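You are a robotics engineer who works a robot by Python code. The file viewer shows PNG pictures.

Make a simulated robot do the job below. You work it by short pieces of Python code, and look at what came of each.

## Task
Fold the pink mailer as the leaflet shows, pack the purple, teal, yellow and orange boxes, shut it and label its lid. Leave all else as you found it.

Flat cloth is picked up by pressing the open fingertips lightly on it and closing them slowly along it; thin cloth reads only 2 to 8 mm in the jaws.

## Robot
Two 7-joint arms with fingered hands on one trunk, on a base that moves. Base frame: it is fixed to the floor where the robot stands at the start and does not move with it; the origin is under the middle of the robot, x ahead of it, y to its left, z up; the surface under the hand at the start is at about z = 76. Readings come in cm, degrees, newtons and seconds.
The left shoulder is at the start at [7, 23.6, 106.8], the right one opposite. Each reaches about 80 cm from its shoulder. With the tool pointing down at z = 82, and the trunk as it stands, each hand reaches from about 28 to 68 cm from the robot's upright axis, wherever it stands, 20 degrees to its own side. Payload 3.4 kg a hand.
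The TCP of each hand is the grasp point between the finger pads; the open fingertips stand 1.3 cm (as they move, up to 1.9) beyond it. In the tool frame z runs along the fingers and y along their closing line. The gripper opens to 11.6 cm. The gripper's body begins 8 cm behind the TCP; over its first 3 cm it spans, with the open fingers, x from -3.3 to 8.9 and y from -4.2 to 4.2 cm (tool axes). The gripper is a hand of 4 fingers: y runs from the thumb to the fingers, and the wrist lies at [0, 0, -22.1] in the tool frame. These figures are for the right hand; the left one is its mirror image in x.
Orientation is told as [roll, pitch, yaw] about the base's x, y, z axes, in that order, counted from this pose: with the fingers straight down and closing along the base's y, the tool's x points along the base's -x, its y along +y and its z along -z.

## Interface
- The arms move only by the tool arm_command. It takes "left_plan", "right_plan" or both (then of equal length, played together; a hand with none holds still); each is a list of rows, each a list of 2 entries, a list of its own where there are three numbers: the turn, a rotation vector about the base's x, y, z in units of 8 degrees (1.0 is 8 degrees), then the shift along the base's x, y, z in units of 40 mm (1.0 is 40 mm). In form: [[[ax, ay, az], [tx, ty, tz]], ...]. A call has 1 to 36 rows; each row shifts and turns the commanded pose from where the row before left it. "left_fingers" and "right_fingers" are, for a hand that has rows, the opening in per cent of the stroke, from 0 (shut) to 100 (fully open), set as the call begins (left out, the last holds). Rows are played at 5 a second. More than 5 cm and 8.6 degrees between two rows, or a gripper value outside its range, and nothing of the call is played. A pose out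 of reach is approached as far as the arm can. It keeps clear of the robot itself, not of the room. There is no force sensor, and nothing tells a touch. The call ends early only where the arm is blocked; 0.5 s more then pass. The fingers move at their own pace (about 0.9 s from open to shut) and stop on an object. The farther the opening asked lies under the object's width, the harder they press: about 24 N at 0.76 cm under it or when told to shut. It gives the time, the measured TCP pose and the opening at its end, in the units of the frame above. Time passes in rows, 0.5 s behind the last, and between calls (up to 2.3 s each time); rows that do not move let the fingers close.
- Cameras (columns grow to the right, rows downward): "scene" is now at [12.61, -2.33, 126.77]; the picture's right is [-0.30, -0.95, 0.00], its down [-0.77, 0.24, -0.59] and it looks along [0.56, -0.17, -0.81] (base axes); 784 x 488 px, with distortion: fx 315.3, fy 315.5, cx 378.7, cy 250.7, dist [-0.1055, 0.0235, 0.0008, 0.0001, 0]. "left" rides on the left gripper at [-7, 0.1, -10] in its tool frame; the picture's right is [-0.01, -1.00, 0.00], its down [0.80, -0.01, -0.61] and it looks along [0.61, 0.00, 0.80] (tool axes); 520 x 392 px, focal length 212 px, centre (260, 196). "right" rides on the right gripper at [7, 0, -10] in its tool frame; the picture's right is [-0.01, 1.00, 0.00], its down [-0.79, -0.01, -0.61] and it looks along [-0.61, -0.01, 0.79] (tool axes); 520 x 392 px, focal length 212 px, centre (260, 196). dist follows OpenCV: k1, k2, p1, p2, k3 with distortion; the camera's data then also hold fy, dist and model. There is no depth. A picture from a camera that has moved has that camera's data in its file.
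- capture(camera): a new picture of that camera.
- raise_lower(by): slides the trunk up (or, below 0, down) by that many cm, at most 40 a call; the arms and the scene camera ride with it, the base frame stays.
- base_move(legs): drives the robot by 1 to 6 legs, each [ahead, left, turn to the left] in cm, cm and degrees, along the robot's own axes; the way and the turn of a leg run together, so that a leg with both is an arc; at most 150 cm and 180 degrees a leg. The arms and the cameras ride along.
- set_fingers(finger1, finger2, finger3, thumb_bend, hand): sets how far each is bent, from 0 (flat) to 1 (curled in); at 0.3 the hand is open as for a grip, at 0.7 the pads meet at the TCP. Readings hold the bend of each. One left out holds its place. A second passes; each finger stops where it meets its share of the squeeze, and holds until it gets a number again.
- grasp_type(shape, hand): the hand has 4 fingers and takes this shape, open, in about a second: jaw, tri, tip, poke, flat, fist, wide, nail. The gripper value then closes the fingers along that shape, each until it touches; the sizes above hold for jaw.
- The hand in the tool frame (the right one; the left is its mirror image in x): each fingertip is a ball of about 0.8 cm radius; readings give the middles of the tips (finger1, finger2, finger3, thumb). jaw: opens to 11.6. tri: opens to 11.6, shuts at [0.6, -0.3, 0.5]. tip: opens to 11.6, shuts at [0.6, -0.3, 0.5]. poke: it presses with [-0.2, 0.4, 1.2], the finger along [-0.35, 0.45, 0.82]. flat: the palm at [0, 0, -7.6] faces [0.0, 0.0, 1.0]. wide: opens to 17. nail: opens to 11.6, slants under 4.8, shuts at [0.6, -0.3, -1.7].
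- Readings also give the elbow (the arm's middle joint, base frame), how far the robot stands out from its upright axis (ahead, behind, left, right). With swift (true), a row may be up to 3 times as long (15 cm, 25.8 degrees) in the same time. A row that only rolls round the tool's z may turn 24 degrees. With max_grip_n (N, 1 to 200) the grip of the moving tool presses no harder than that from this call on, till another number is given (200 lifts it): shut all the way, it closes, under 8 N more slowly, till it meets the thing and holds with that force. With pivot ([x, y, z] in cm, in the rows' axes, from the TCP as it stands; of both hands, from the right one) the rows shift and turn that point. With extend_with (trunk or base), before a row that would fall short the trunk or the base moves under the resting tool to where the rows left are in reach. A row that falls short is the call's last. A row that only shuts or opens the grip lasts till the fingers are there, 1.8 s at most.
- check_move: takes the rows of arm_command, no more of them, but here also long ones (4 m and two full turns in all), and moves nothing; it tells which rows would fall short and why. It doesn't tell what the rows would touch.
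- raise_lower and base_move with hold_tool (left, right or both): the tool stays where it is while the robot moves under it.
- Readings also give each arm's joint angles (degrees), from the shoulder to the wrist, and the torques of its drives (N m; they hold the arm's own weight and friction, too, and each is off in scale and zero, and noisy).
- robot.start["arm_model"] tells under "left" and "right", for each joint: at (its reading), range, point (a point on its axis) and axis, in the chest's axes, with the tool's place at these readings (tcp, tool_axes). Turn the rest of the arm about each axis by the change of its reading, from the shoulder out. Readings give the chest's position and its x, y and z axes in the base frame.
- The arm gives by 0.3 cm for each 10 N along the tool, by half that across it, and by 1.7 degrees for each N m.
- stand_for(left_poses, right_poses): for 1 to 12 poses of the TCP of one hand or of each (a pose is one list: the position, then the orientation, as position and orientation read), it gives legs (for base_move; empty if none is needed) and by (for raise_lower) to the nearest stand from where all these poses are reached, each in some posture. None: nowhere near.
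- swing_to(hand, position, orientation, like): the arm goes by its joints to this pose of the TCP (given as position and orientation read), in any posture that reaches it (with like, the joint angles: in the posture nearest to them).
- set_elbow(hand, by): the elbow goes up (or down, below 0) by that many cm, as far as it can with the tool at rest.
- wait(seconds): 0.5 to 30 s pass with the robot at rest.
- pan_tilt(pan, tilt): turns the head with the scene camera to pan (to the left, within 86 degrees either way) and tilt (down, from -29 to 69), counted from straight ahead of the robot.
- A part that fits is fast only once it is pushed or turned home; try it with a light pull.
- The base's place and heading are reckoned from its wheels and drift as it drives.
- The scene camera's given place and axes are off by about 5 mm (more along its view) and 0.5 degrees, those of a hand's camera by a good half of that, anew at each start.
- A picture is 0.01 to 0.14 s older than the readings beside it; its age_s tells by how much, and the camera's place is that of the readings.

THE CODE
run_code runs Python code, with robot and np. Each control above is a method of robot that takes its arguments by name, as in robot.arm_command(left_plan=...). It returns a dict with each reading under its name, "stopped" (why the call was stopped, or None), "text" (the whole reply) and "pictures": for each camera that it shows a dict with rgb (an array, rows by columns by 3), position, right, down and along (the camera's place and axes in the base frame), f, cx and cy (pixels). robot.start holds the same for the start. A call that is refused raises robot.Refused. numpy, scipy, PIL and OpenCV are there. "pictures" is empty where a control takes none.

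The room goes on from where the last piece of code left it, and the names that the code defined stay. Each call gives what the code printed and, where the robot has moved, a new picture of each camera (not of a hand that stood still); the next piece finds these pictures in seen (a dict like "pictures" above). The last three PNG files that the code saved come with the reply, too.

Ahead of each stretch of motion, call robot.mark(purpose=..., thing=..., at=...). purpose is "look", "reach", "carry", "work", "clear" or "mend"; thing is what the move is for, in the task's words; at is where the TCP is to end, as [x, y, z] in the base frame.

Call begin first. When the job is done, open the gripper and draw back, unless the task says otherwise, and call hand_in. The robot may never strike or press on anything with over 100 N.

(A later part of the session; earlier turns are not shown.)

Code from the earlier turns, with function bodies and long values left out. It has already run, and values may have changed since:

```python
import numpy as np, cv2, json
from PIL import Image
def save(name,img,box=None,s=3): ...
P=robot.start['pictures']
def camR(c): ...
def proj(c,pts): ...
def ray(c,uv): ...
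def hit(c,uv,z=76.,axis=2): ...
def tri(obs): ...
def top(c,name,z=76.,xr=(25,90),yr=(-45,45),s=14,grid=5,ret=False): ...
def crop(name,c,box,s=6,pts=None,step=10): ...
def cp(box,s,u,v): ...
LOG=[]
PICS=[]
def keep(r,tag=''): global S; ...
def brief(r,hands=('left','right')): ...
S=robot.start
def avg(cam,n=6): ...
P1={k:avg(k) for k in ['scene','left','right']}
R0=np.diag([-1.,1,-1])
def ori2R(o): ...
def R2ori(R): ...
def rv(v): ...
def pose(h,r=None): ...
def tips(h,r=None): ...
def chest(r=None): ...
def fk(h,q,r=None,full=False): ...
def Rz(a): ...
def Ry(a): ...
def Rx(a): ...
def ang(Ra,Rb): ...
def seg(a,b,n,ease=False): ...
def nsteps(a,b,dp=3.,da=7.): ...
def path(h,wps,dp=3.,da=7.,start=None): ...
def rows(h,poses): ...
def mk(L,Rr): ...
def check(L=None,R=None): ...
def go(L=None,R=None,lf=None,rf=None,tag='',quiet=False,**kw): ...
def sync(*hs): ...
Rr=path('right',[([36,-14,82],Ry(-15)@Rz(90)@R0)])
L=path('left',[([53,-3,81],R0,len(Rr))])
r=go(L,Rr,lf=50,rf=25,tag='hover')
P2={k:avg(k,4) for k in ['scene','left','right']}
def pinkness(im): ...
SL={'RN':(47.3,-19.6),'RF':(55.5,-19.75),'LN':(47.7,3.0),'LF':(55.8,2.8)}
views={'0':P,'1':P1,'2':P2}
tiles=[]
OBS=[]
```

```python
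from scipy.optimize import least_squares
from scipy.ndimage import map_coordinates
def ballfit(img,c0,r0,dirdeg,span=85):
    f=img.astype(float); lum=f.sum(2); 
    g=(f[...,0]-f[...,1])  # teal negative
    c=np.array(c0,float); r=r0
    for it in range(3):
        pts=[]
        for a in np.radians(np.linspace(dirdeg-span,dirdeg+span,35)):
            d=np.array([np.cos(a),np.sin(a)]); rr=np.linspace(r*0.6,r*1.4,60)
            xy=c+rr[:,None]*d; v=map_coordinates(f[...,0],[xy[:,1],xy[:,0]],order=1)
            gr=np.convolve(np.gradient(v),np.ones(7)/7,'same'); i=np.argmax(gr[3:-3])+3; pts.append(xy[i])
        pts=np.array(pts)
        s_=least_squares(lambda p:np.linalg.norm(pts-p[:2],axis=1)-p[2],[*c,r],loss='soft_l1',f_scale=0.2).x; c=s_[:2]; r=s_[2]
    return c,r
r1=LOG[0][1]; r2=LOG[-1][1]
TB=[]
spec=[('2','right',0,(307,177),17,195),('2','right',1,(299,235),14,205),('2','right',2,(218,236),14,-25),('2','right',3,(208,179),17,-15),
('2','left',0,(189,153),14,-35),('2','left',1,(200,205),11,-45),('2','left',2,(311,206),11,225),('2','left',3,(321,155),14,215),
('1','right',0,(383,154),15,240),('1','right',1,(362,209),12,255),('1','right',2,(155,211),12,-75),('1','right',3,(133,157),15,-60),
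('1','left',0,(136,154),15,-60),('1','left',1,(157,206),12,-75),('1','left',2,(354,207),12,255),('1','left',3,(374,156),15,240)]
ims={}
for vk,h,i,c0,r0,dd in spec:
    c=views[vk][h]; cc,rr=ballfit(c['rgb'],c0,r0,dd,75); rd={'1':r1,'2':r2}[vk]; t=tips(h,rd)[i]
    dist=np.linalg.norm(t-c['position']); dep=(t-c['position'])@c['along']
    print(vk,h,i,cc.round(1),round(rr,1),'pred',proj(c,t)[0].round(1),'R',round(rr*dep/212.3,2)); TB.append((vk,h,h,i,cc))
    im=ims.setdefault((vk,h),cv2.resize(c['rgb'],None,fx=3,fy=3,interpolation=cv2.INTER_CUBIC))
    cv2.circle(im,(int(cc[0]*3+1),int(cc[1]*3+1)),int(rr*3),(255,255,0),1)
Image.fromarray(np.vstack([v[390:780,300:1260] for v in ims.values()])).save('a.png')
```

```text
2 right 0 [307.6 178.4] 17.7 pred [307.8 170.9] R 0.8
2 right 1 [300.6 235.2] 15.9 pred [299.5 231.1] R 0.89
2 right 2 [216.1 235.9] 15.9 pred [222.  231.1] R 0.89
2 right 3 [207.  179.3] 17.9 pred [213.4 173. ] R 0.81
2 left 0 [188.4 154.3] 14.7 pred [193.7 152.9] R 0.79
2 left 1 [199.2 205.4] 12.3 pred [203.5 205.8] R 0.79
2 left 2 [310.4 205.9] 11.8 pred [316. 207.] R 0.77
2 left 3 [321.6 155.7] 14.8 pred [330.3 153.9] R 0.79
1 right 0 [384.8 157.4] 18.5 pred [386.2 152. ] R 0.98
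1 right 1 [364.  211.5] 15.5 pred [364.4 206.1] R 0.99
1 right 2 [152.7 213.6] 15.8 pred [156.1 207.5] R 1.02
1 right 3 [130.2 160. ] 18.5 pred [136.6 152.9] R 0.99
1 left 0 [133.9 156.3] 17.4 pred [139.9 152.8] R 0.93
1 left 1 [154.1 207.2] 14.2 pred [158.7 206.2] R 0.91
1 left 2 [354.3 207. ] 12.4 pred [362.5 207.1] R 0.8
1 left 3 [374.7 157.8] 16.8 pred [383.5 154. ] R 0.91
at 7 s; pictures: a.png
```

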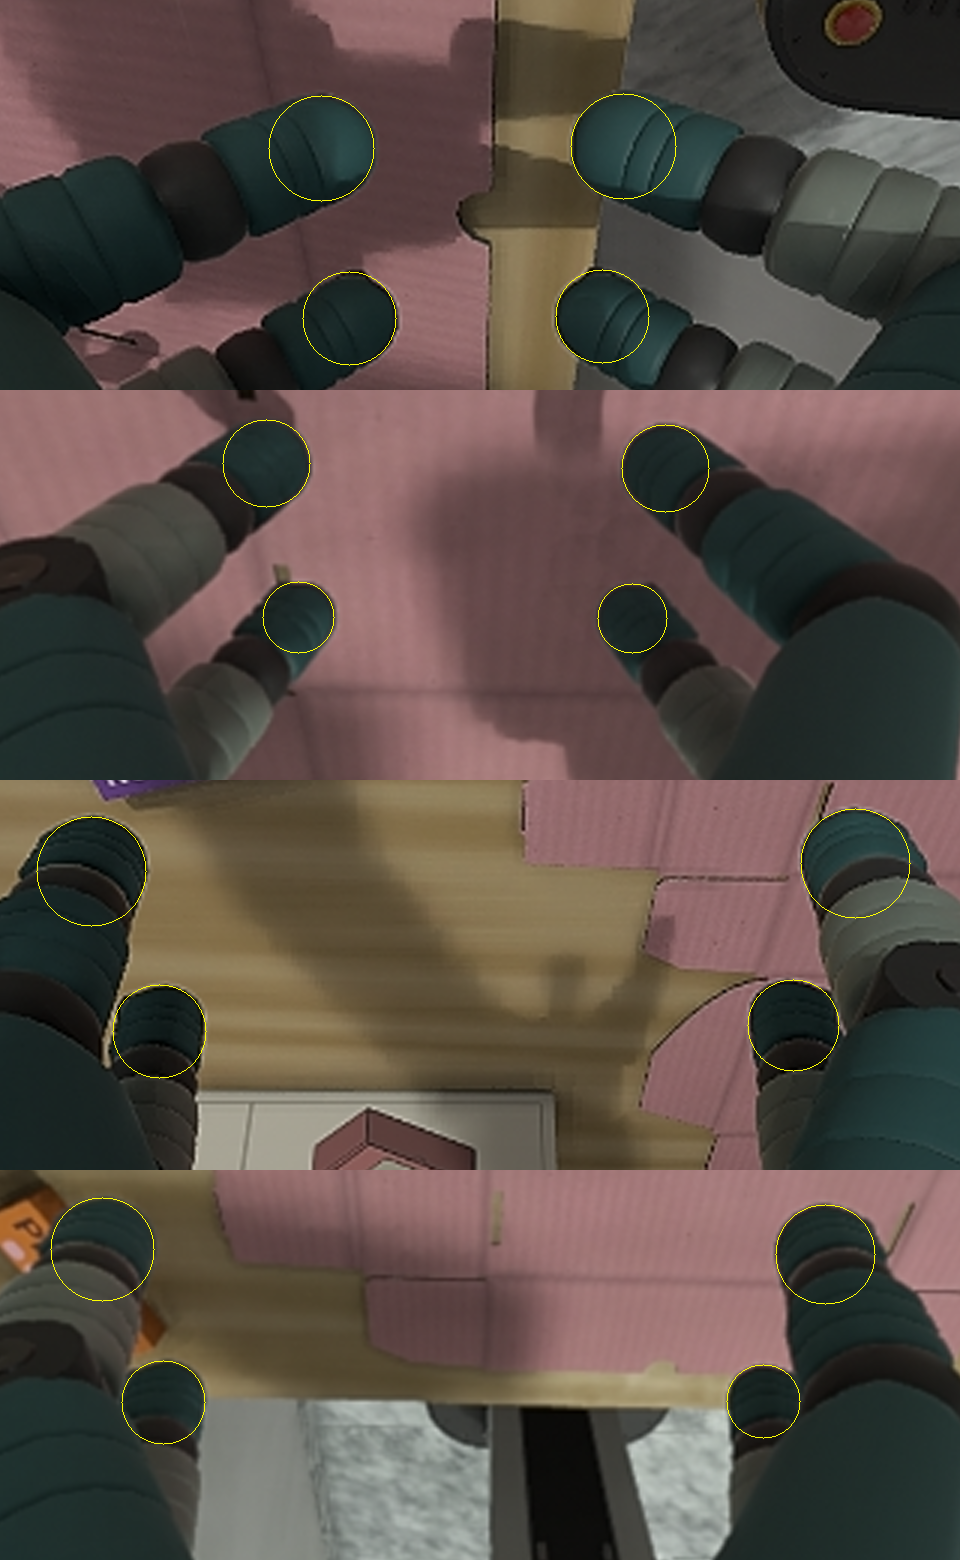

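```python
RD={'0':robot.start,'1':r1,'2':r2}
TS=[('2','left',1,(251.8,257.6)),('2','left',0,(250.8,241.8)),('2','left',2,(292.1,247.7)),
('1','left',2,(237.6,167.9)),('1','left',3,(238.7,153.8)),('1','left',1,(145.1,187.9)),('1','right',0,(432.0,160.8)),('1','right',1,(422.4,146.8)),('1','right',3,(508.4,146.4)),('1','right',2,(496.2,133.6))]
CAL={k:np.zeros(6) for k in ['scene','left','right']}
def fix(c,k,cal=None):
    d=(CAL[k] if cal is None else cal); Rc=camR(c)
    c=dict(c); c['position']=np.array(c['position'])+d[:3]@Rc
    Rn=rv(d[3:])@Rc; c['right'],c['down'],c['along']=Rn; return c
cams=['scene','left','right']
def resid(x,show=False):
    cal={k:x[6*i:6*i+6] for i,k in enumerate(cams)}; cx,cy,cz,th,a,b=x[18:24]; dr=x[24:27]
    pts={k:np.array([cx,cy,cz])+Rz(th)@np.array([sx*a,sy*b,0]) for k,(sx,sy) in {'RN':(-1,-1),'RF':(1,-1),'LN':(-1,1),'LF':(1,1)}.items()}
    out=[]
    for vk,ck,sk,uv,_ in OBS:
        p=pts[sk]
        if vk=='0': p=Rz(dr[2])@p+[dr[0],dr[1],0]
        e=proj(fix(views[vk][ck],ck,cal[ck]),p)[0]-uv; out+=list(e/0.6)
        if show: print(vk,ck,sk,e.round(1))
    for vk,ck,h,i,uv in TB:
        e=proj(fix(views[vk][ck],ck,cal[ck]),tips(h,RD[vk])[i])[0]-uv; out+=list(e/(1.2 if vk=='2' else 3))
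        if show: print(vk,ck,h,i,e.round(1))
    for vk,h,i,uv in TS:
        e=proj(fix(views[vk]['scene'],'scene',cal['scene']),tips(h,RD[vk])[i])[0]-uv; out+=list(e/1.2)
        if show: print(vk,'scene',h,i,e.round(1))
    for k in cams:
        s_=1 if k=='scene' else 0.6
        out+=list(cal[k]/(np.array([.5,.5,.8,.5,.5,.5])*s_))
    out+=list(dr/np.array([.15,.15,.15]))
    return np.array(out)
x0=np.r_[np.zeros(18),51.5,-8.3,76,-1,4.05,11.2,0,0,0]
sol=least_squares(resid,x0); x=sol.x; resid(x,True)
cov=np.linalg.inv(sol.jac.T@sol.jac); print(x.round(2)); print(np.sqrt(np.diag(cov)).round(2))
for i,k in enumerate(cams): CAL[k]=x[6*i:6*i+6].copy()
```

```text
0 scene RN [-0.   0.3]
0 scene RF [-0.1  0.2]
0 scene LN [0.1 0.1]
0 scene LF [-0.1  0.3]
0 right RN [-0.4  0.5]
0 right RF [-0.1  0.1]
0 right LN [-0.5  0.2]
0 right LF [-0.  -0.2]
0 left RN [-0.2  0.2]
0 left RF [-0.4  0.1]
0 left LN [-0.1 -0.1]
0 left LF [-0.2 -0. ]
1 scene RN [ 0.1 -0.2]
1 scene RF [-0.  -0.3]
1 scene LN [ 0.1 -0.2]
1 scene LF [-0.1  0.1]
1 left RN [0.3 0.2]
1 left RF [ 0.7 -0.4]
1 left LN [0.3 0.1]
1 left LF [ 0.1 -0.3]
1 right RN [ 1.  -0.4]
2 scene LN [ 0.  -0.3]
2 left RN [0.  0.5]
2 left RF [-0.2 -0.3]
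2 left LF [-0.3  0.2]
2 right RN [-0.2 -0.4]
2 right RF [0.2 0.1]
2 right right 0 [-1.4 -1.8]
2 right right 1 [-2.5  2.2]
2 right right 2 [2.2 1.7]
2 right right 3 [ 1.3 -0.3]
2 left left 0 [ 0.5 -0. ]
2 left left 1 [0.1 0.5]
2 left left 2 [-0.7  0.8]
2 left left 3 [ 0.6 -0.7]
1 right right 0 [ 2.5 -1.5]
1 right right 1 [ 0.9 -0.8]
1 right right 2 [-1.4 -0.9]
1 right right 3 [-0.3 -2.5]
1 left left 0 [ 2.3 -2. ]
1 left left 1 [ 1.2 -0.7]
1 left left 2 [ 0.8 -0.3]
1 left left 3 [-0.6 -3. ]
2 scene left 1 [ 0.9 -0. ]
2 scene left 0 [0.8 0.5]
2 scene left 2 [-0.2  0.5]
1 scene left 2 [-0.3 -0.2]
1 scene left 3 [-1.6 -0.8]
1 scene left 1 [0.3 0. ]
1 scene right 0 [ 0.1 -0.2]
1 scene right 1 [ 0.7 -0.5]
1 scene right 3 [-0.6  0.6]
1 scene right 2 [-0. -0.]
[ 1.000e-02 -4.800e-01  2.600e-01 -3.200e-01 -1.000e-01 -1.200e-01
  3.200e-01 -2.000e-02 -2.800e-01  5.000e-02 -1.300e-01 -1.700e-01
  1.500e-01 -3.100e-01  3.400e-01  8.000e-02  5.000e-02 -1.400e-01
  5.166e+01 -8.670e+00  7.619e+01 -1.140e+00  4.050e+00  1.120e+01
 -3.000e-02  1.000e-02  1.000e-02]
[0.28 0.25 0.13 0.24 0.26 0.13 0.05 0.04 0.06 0.13 0.11 0.13 0.04 0.05
 0.06 0.17 0.1  0.1  0.04 0.04 0.05 0.14 0.02 0.02 0.05 0.09 0.09]
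at 7 s; pictures: none, as the robot has not moved
```

```python
def snap(n=3,which=cams):
    V={k:fix(avg(k,n),k) for k in which}; PICS.append((S,V)); return V
V0={k:fix(P[k],k) for k in cams};V1={k:fix(P1[k],k) for k in cams};V2={k:fix(P2[k],k) for k in cams}
BX=dict(c=np.array([51.66,-8.67,76.19]),th=-1.14)
def B(p): return BX['c']+np.array(p,float)@Rz(BX['th']).T
def Binv(p): return (np.array(p,float)-BX['c'])@Rz(BX['th'])
def btop(c,name,z=0,xr=(-17,38),yr=(-28,28),s=22,grid=1):
    xs=xr[1]-np.arange(int((xr[1]-xr[0])*s))/s; ys=yr[1]-np.arange(int((yr[1]-yr[0])*s))/s
    X,Y=np.meshgrid(xs,ys,indexing='ij')
    uv=proj(c,B(np.c_[X.ravel(),Y.ravel(),np.full(X.size,z)])).astype(np.float32)
    im=cv2.remap(c['rgb'],uv[:,0].reshape(X.shape),uv[:,1].reshape(X.shape),cv2.INTER_CUBIC)
    if grid:
        for x in np.arange(np.ceil(xr[0]),xr[1],grid):
            r=int(round((xr[1]-x)*s))
            if x%2==0: cv2.putText(im,'%g'%x,(2,r+4),0,0.4,(255,255,0),1)
            for y in np.arange(np.ceil(yr[0]),yr[1],grid):
                cc=int(round((yr[1]-y)*s)); cv2.circle(im,(cc,r),1 if (x%5==0 and y%5==0) else 0,(0,255,255),-1)
        for y in np.arange(np.ceil(yr[0]),yr[1],grid):
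            if y%2==0: cv2.putText(im,'%g'%y,(int(round((yr[1]-y)*s))-8,12),0,0.4,(255,255,0),1)
    if name: Image.fromarray(im).save(name)
    return im
btop(V0['right'],'a.png',xr=(-14,38),yr=(-28,8),s=28)
btop(V2['left'],'b.png',xr=(-17,13),yr=(-22,28),s=28)
btop(V2['right'],'c.png',xr=(-20,10),yr=(-20,14),s=40)
```

```text
at 7 s; pictures: a.png, b.png, c.png
```

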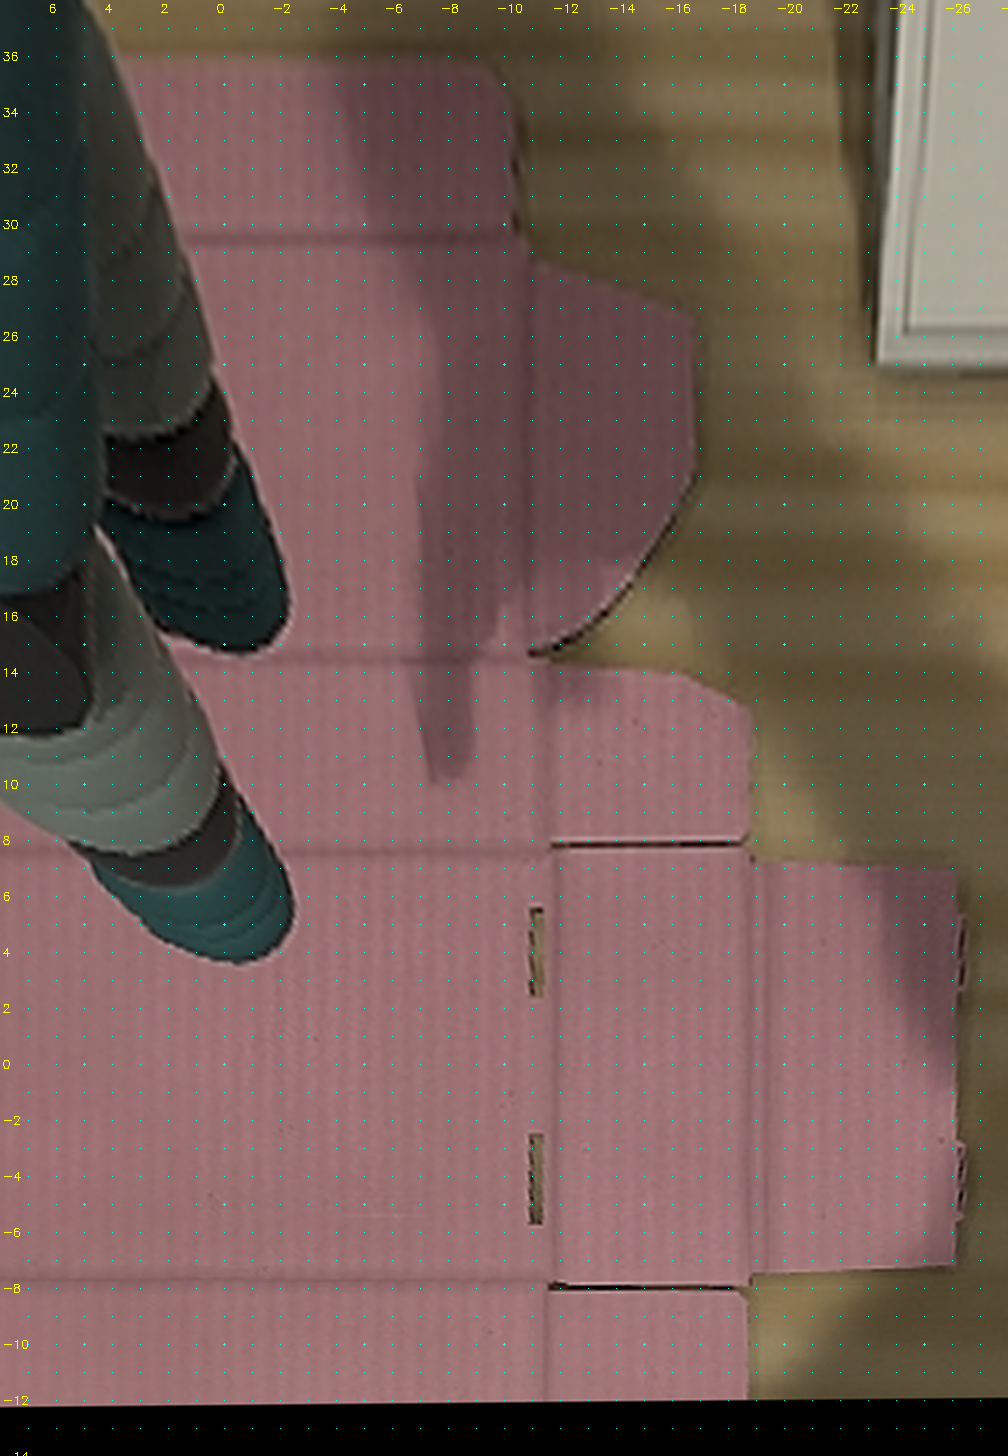

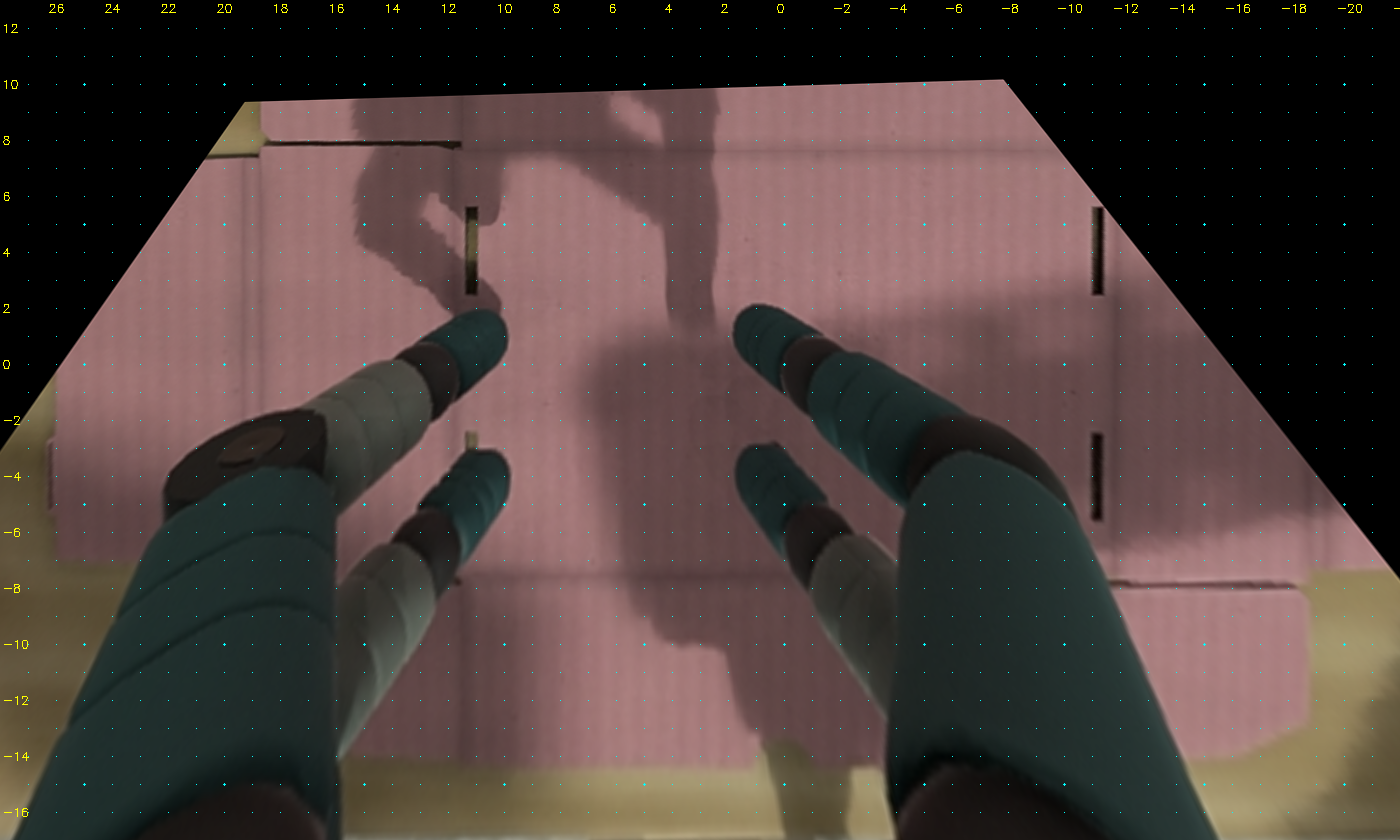

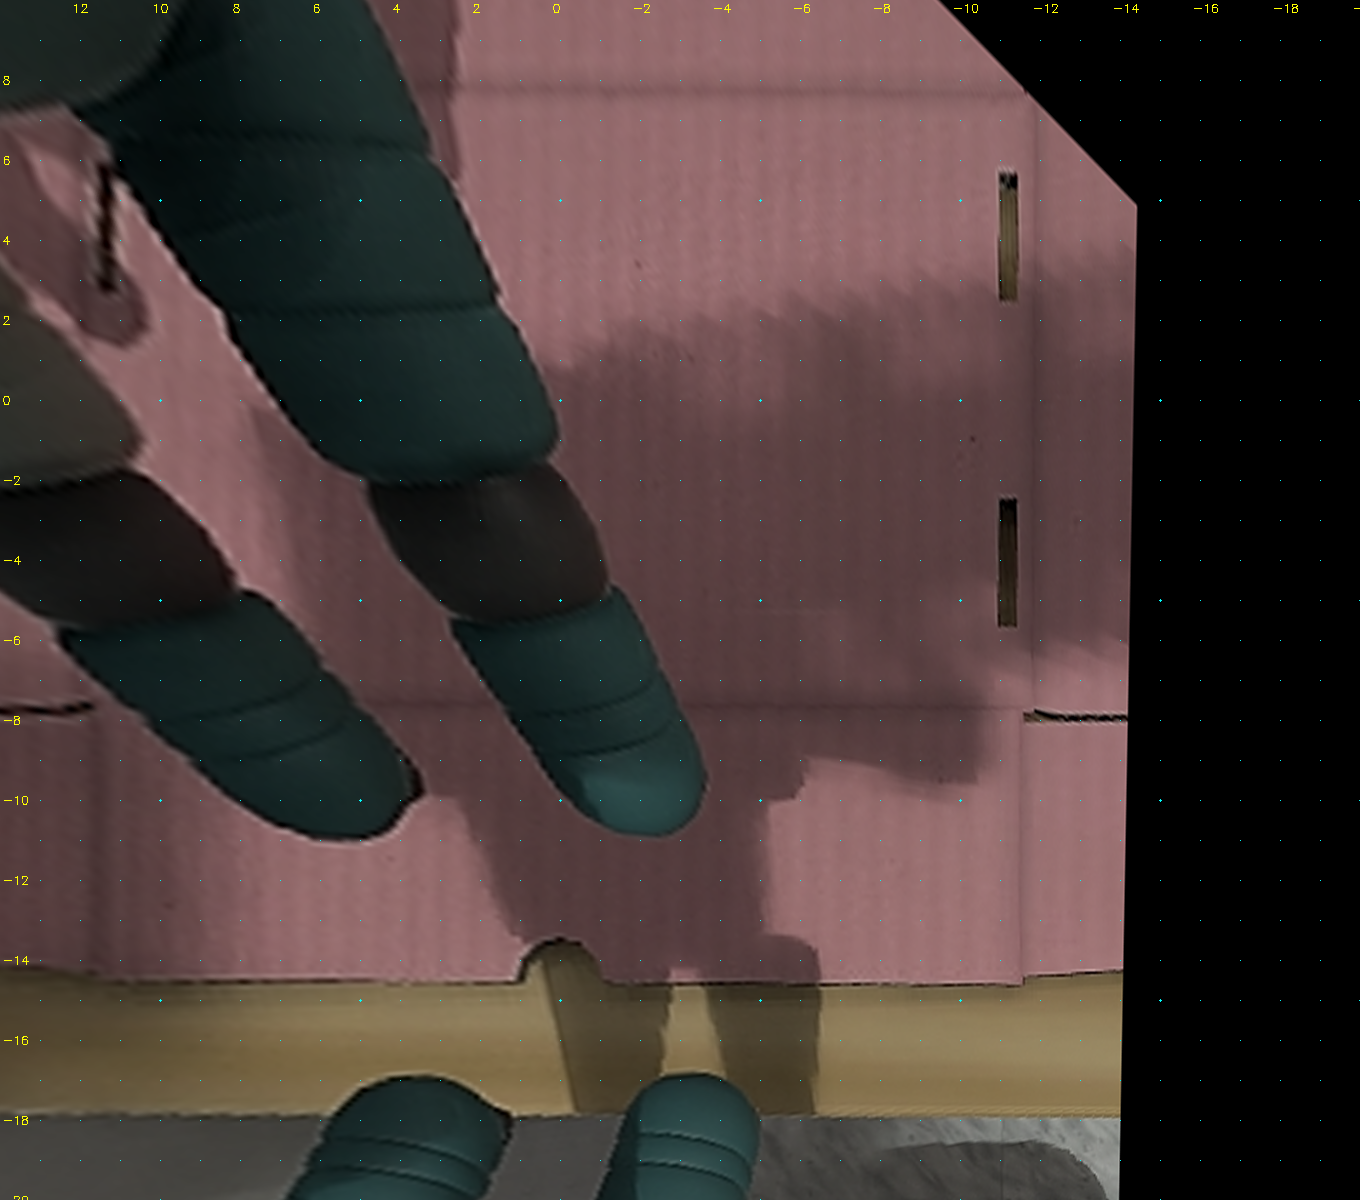

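```python
def toolhit(c,h,r,uv,x):
    p,Rm=pose(h,r); d=ray(c,uv)[0]@Rm; o=(np.array(c['position'])-p)@Rm
    return o+d*(x-o[0])/d[0]
c=V2['right']
for n,uv,x_ in [('tip1',(307.6,178.4),1.9),('dip1',(1052/3,587/3),1.9),('pip1',(1385/3,630/3),2.95),('tipT',(207,179.3),1.9),('dipT',(493/3,592/3),1.9),('dip2',(997/3,763/3),-1.9),('dip3',(558/3,767/3),-1.9),('nail2',(893/3,659/3),-1.6),('nail3',(660/3,660/3),-1.6)]:
    print(n,toolhit(c,'right',r2,uv,x_).round(2))
c=V2['left']
for n,uv,x_ in [('tip1',(188.4,154.3),-1.9),('dip1',(508/3,507/3),-1.9),('pip1',(313/3,572/3),-2.95),('dip2',(555/3,668/3),1.9)]:
    print('L',n,toolhit(c,'left',r2,uv,x_).round(2))
c=V1['right']
for n,uv,x_ in [('pip1',(190+940/4,795/4),2.95)]:
    print('open',n,toolhit(c,'right',r1,uv,x_).round(2))
# dark block on the hand: scene rays in the tool frame
for vk,V,rd,h,uvs in [('1',V1,r1,'left',[(115+185/9,90+75/9),(115+290/9,90+50/9),(115+285/9,90+355/9),(115+405/9,90+320/9)]),('2',V2,r2,'right',[(200+638/6,150+835/6),(200+668/6,150+925/6)])]:
    p,Rm=pose(h,rd)
    for uv in uvs:
        d=ray(V['scene'],uv)[0]@Rm; o=(V['scene']['position']-p)@Rm
        print(h,[ (o+d*(y-o[1])/d[1]).round(1) for y in (0.8,-0.8)])
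crop('a.png',V2['right'],(190,150,330,270),9)
```

```text
tip1 [ 1.9   2.21 -1.72]
dip1 [ 1.9   3.65 -2.99]
pip1 [ 2.95  5.77 -5.06]
tipT [ 1.9  -2.18 -1.7 ]
dipT [ 1.9  -3.6  -2.97]
dip2 [-1.9   3.71 -2.85]
dip3 [-1.9  -3.63 -2.85]
nail2 [-1.6   2.26 -0.65]
nail3 [-1.6  -2.22 -0.61]
L tip1 [-1.9   3.61  0.44]
L dip1 [-1.9   4.12 -1.15]
L pip1 [-2.95  4.95 -4.41]
L dip2 [ 1.9   4.18 -1.  ]
open pip1 [ 2.95  5.13 -4.42]
left [array([  2.8,   0.8, -12.1]), array([  6.8,  -0.8, -13.7])]
left [array([ -0.7,   0.8, -10.7]), array([  3.6,  -0.8, -12.5])]
left [array([ 4.6,  0.8, -9.2]), array([  8.4,  -0.8, -11.1])]
left [array([ 0.5,  0.8, -7.2]), array([ 4.7, -0.8, -9.3])]
right [array([ -5. ,   0.8, -17. ]), array([ -5.4,  -0.8, -11.6])]
right [array([ -5.3,   0.8, -10.1]), array([-5.7, -0.8, -3.6])]
at 7 s; pictures: a.png
```

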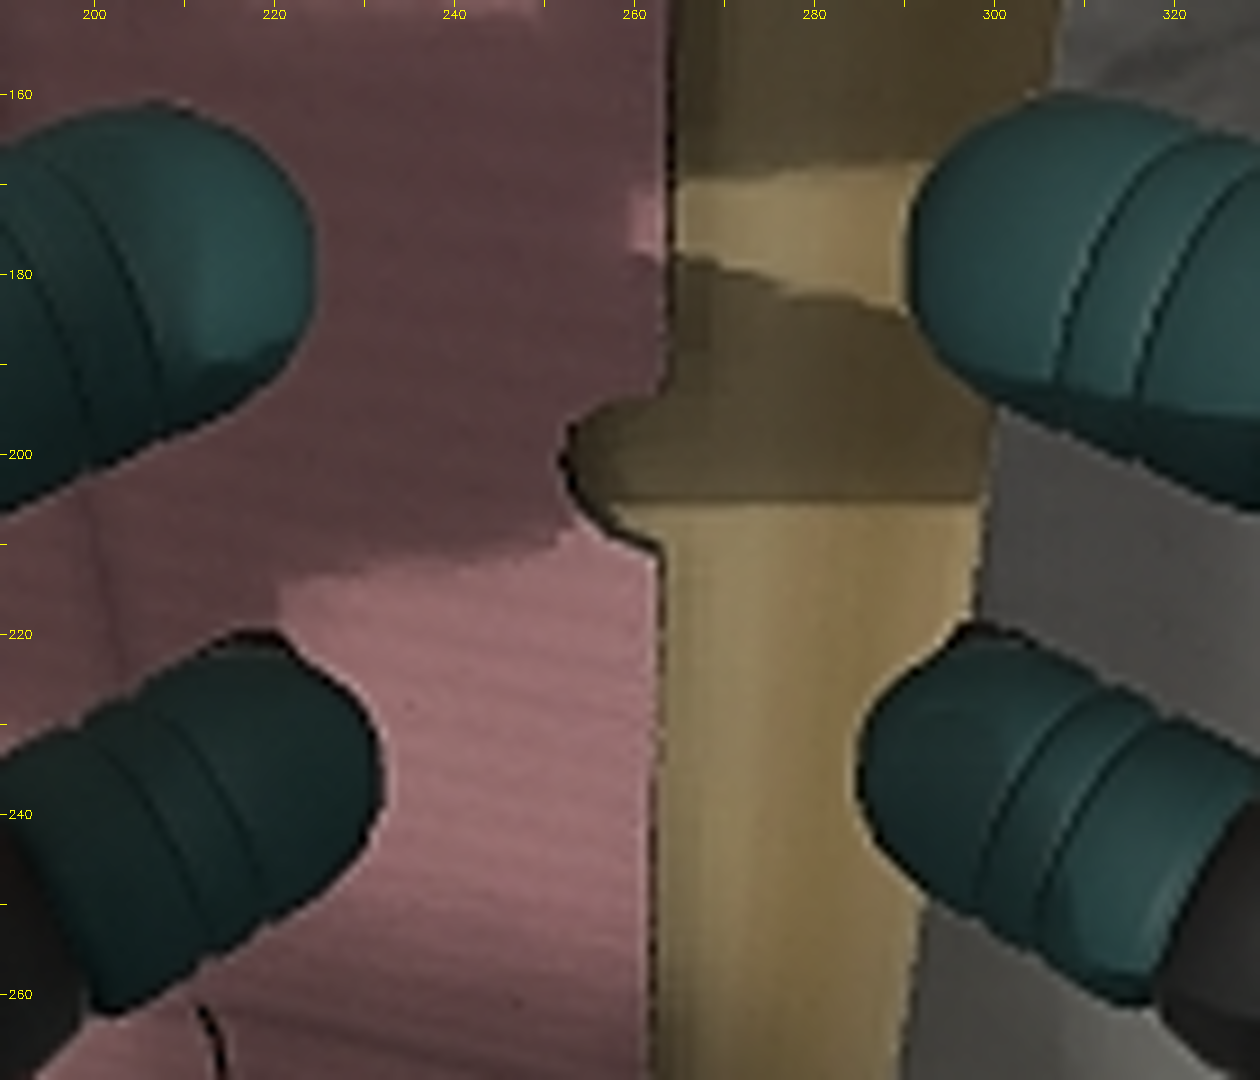

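```python
def RB(): return Rz(BX['th'])
def place(pb,Rm,pt): return (B(pb)-Rm@np.array(pt,float),Rm)
NAIL=np.array([0,2.2,-0.65])
Rs=RB()@Ry(-15)@Rz(90)@R0
tg=place([-15.4,-6.8,-0.17-0.12],Rs,NAIL); print(tg[0])
robot.mark(purpose='reach',thing='pink mailer front wall',at=[float(v) for v in tg[0]])
Rr=path('right',[(tg[0]+[0,0,1.2],Rs,3),(tg[0],Rs,3)])
L=path('left',[([53.5,-3.6,78.3],R0,3),([53.5,-3.6,77.24],R0,3)])
r=go(L,Rr,lf=75,tag='touch')
print(r['right_fingertips'],r['left_fingertips'],r['right_joint torques'],r['left_joint torques'])
print(Binv(tips('right')).round(2),Binv(tips('left')).round(2))
V=snap(); crop('a.png',V['right'],(180,100,380,280),7)
```

```text
[ 38.42057447 -15.20788986  75.84155011]
left p [53.51 -3.42 77.6 ] ori [0.1, 0.1, 0.0] err [0.01 0.18 0.36] [ 0.1  0.1 -0. ] open 8.54 elb [33.39, 19.52, 101.56] q [77.8, 16.4, -85.2, 71.4, -101.5, 87.5, -35.3]
right p [ 38.33 -15.28  75.9 ] ori [-15.1, 0.2, 88.9] err [-0.09 -0.07  0.06] [-0.2 -0.1  0. ] open 2.85 elb [30.7, -45.26, 101.22] q [76.8, 33.1, -97.2, 123.7, -122.6, 85.6, 94.5]
[[1.94, 2.16, -1.64], [-1.87, 2.16, -1.75], [-1.88, -2.18, -1.7], [1.93, -2.11, -1.73]] [[-1.85, 5.07, 0.58], [1.92, 5.07, 0.51], [1.9, -5.09, 0.38], [-1.94, -5.17, 0.38]] [7.73, 0.08, 5.67, 2.87, -0.31, 0.07, -0.06] [9.8, -0.4, 3.82, -0.22, 0.06, -0.04, 0.02]
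[[-15.71  -8.81   0.74]
 [-15.74  -5.     0.83]
 [-11.54  -4.99   1.91]
 [-11.61  -8.8    1.94]] [[ 3.49 10.39  0.84]
 [-0.28 10.32  0.91]
 [-0.05  0.16  1.02]
 [ 3.79  0.16  1.02]]
at 8 s; pictures: scene, right, left, a.png
```

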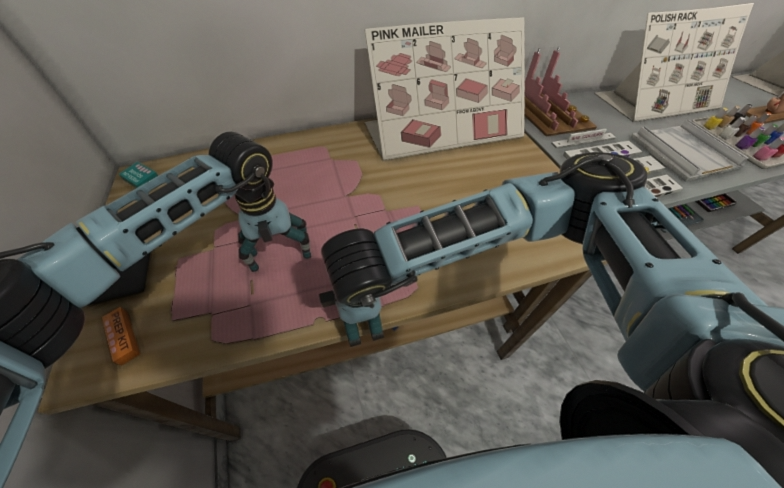

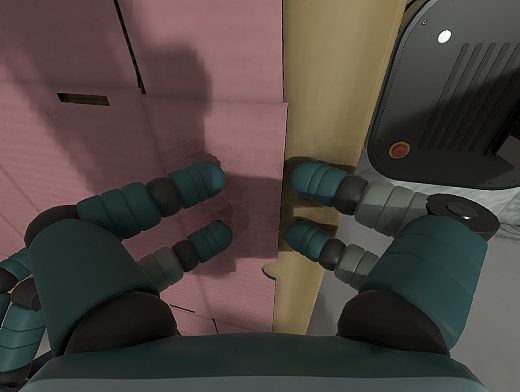

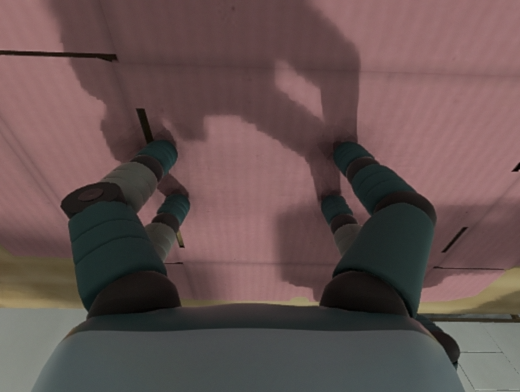

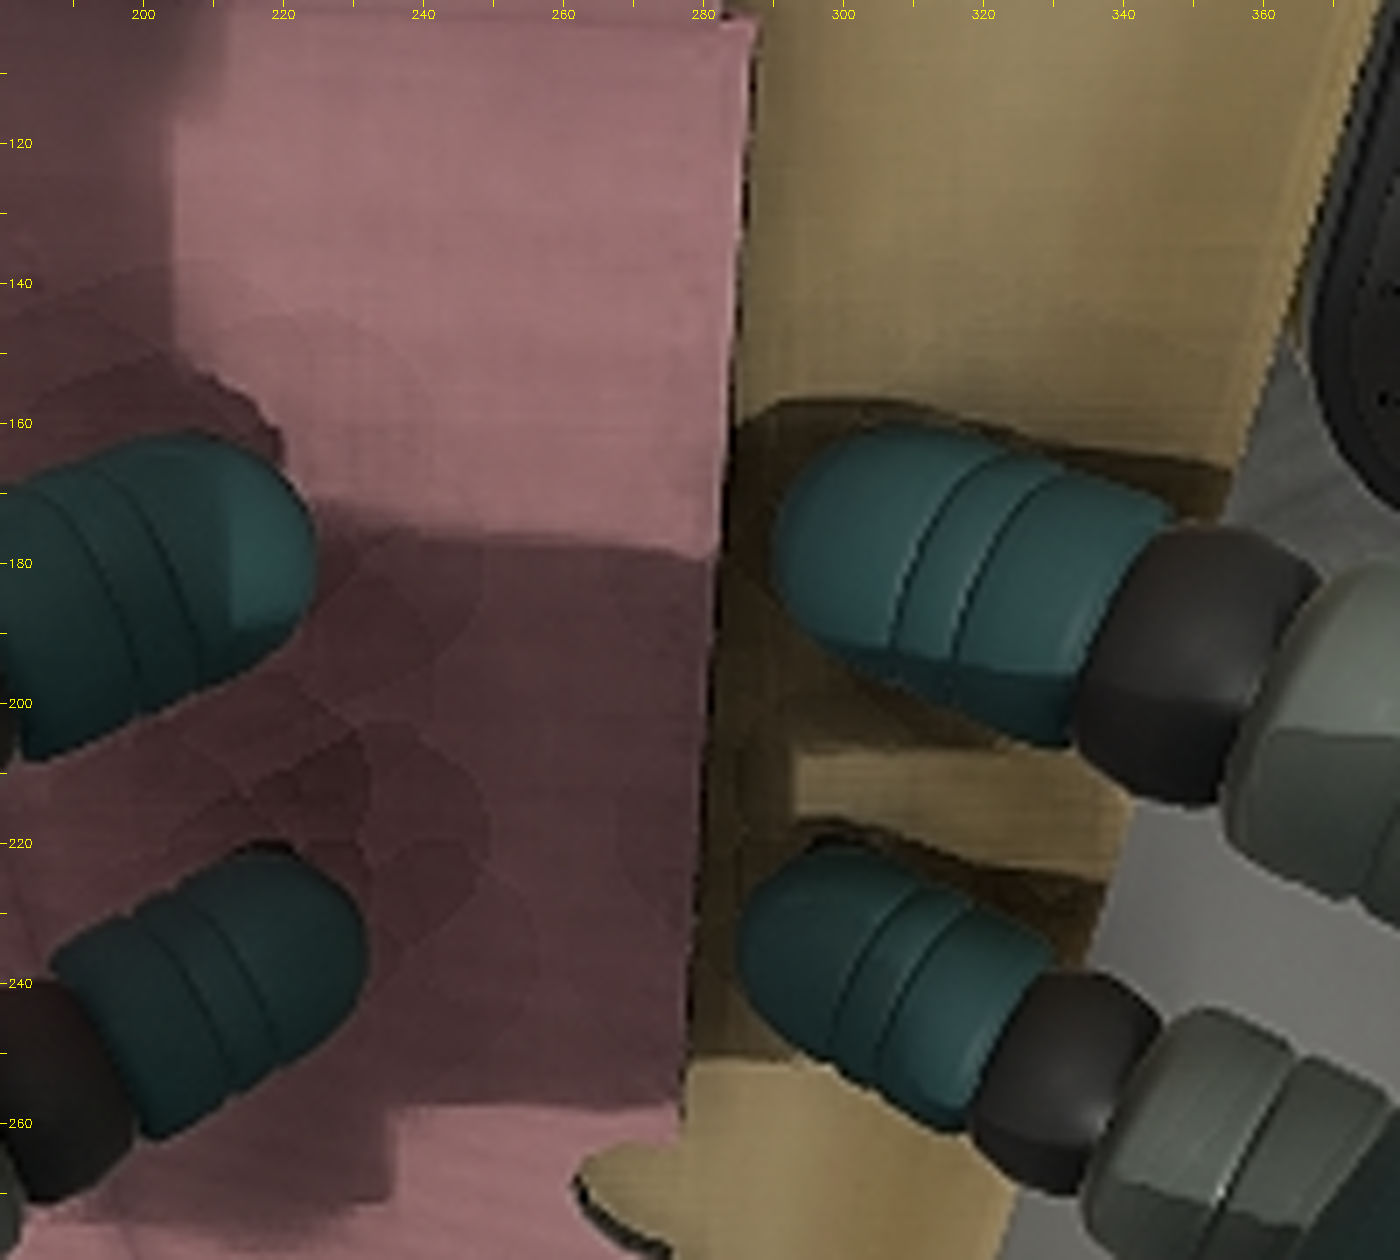

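```python
V3=V; r3=S
def findslot(c,x,y,z=76.19):
    s=30; xr=(x-2.6,x+2.6); yr=(y-1.0,y+1.0)
    im=top(c,None,z,xr,yr,s,0,True); f=im.astype(float); pk=pinkness(im); m0=np.median(pk); lum=f.sum(2)+1
    d=np.maximum((m0-pk)/0.2,(1-lum/np.median(lum)-0.25)/0.4)
    d=cv2.GaussianBlur(d,(0,0),1.0); mask=(d>0.42*np.percentile(d,98.5)).astype(np.uint8)
    n,lab,st,cen=cv2.connectedComponentsWithStats(mask)
    for i in range(1,n):
        w,hh=st[i,2]/s,st[i,3]/s
        if 2.7<hh<3.6 and w<0.9:
            ys,xs=np.nonzero(lab==i); cx=xs.mean(); cy=(np.percentile(ys,3)+np.percentile(ys,97))/2
            return np.array([xr[1]-cy/s,yr[1]-cx/s,z])
SLB={'RN':(-4.05,-11.2,0),'RF':(4.05,-11.2,0),'LN':(-4.05,11.2,0),'LF':(4.05,11.2,0)}
for k in cams:
    for sk,pb in SLB.items():
        w=B(pb); f_=findslot(V3[k],w[0],w[1])
        if f_ is not None: print(k,sk,Binv(f_).round(2))
btop(V3['left'],'a.png',xr=(-17,11),yr=(-17,22),s=34)
btop(V3['right'],'b.png',xr=(-19,2),yr=(-15,8),s=50)
```

```text
scene LN [-4.08 11.2   0.  ]
left RN [ -4.07 -11.22   0.  ]
right RN [ -4.01 -11.32   0.  ]
right LN [-3.78 11.42  0.  ]
at 8 s; pictures: a.png, b.png
```

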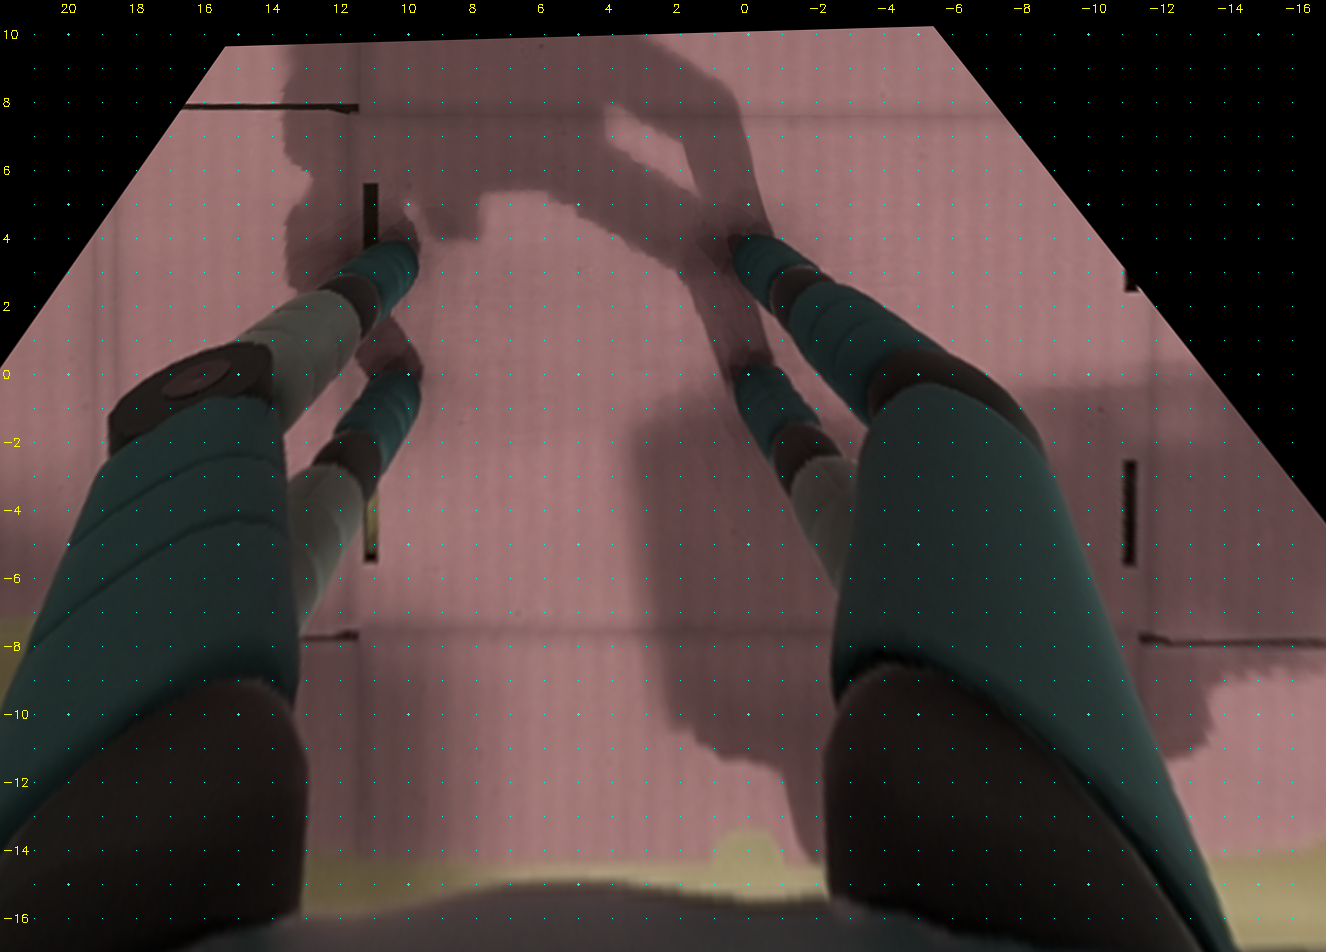

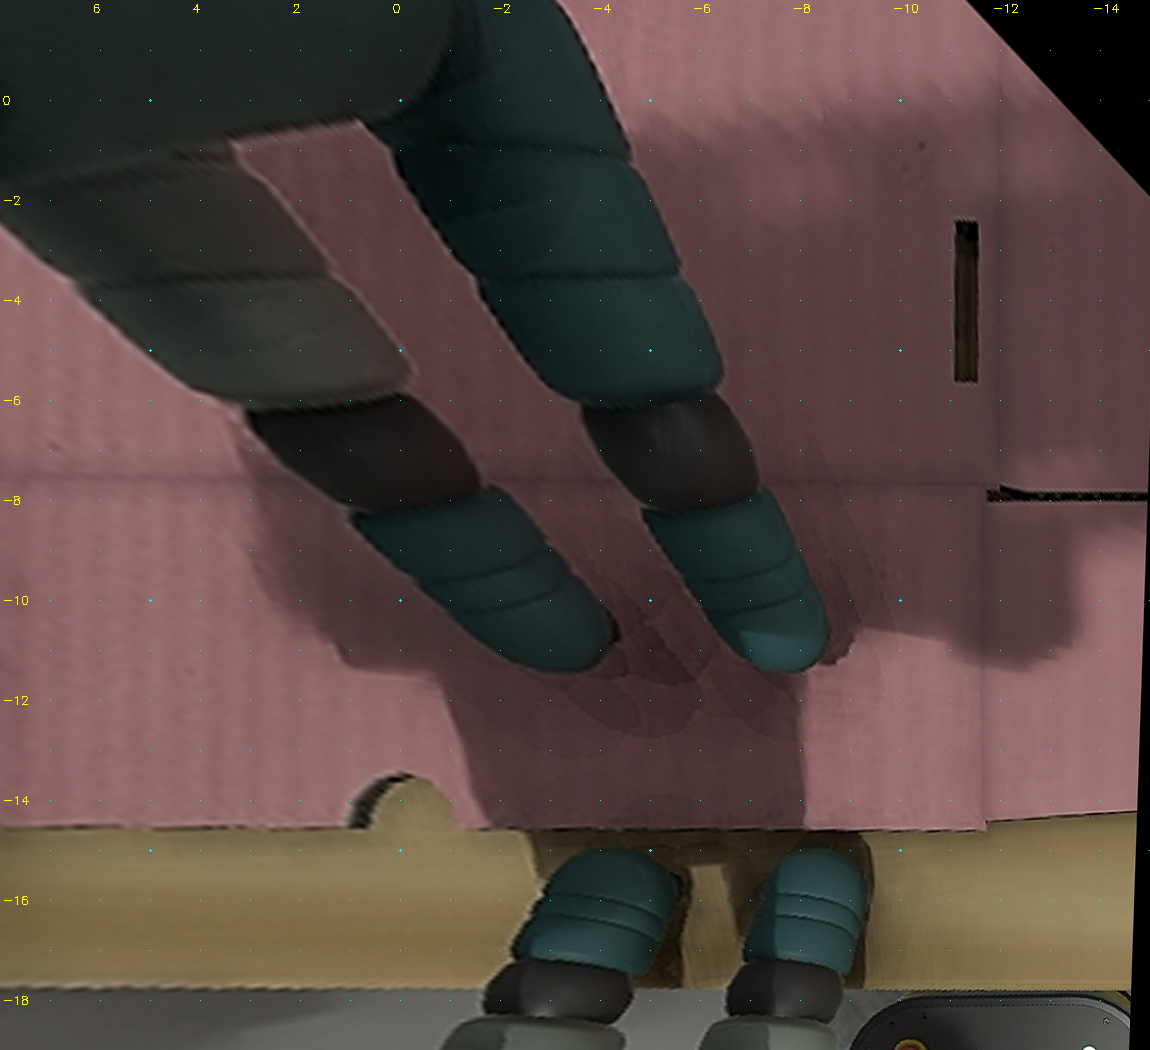

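```python
def fw(th,rho=6.42,off=-0.25,y=-6.8): return np.array([-7.65,y,0])+Ry(th)@np.array([-rho,0,off])
pl=[place([-15.0,-6.8,-0.40],Rs,NAIL),place([-14.6,-6.8,-0.40],Rs,NAIL),place([-14.3,-6.8,-0.38],Rs,NAIL),place([-14.05,-6.8,-0.32],Rs,NAIL)]
pl+=[place(fw(t),Rs,NAIL) for t in (2,6,12,18,25)]
robot.mark(purpose='work',thing='pink mailer front wall',at=[float(v) for v in pl[-1][0]])
r=go(None,pl,tag='scoop front')
print(r['right_fingertips']); print(Binv(tips('right')).round(2))
V=snap(); crop('a.png',V['right'],(180,100,380,280),7)
```

```text
left p [53.56 -3.45 77.61] ori [0.2, 0.1, 0.0] err [0.06 0.15 0.37] [ 0.2  0.1 -0. ] open 8.53 elb [33.31, 19.61, 101.43] q [77.9, 16.2, -85.2, 71.1, -101.5, 87.7, -35.2]
right p [ 40.04 -15.26  78.67] ori [-15.0, 0.2, 88.9] err [-0.21 -0.02  0.05] [-0.2  0.   0. ] open 2.87 elb [30.78, -45.39, 102.53] q [79.5, 33.4, -93.6, 122.1, -117.7, 87.2, 91.2]
[[1.86, 2.21, -1.8], [-1.84, 2.36, -1.64], [-1.88, -2.18, -1.7], [1.93, -2.11, -1.73]]
[[-14.09  -8.68   3.65]
 [-14.19  -4.98   3.45]
 [ -9.82  -4.93   4.68]
 [ -9.89  -8.74   4.7 ]]
at 11 s; pictures: scene, right, a.png
```

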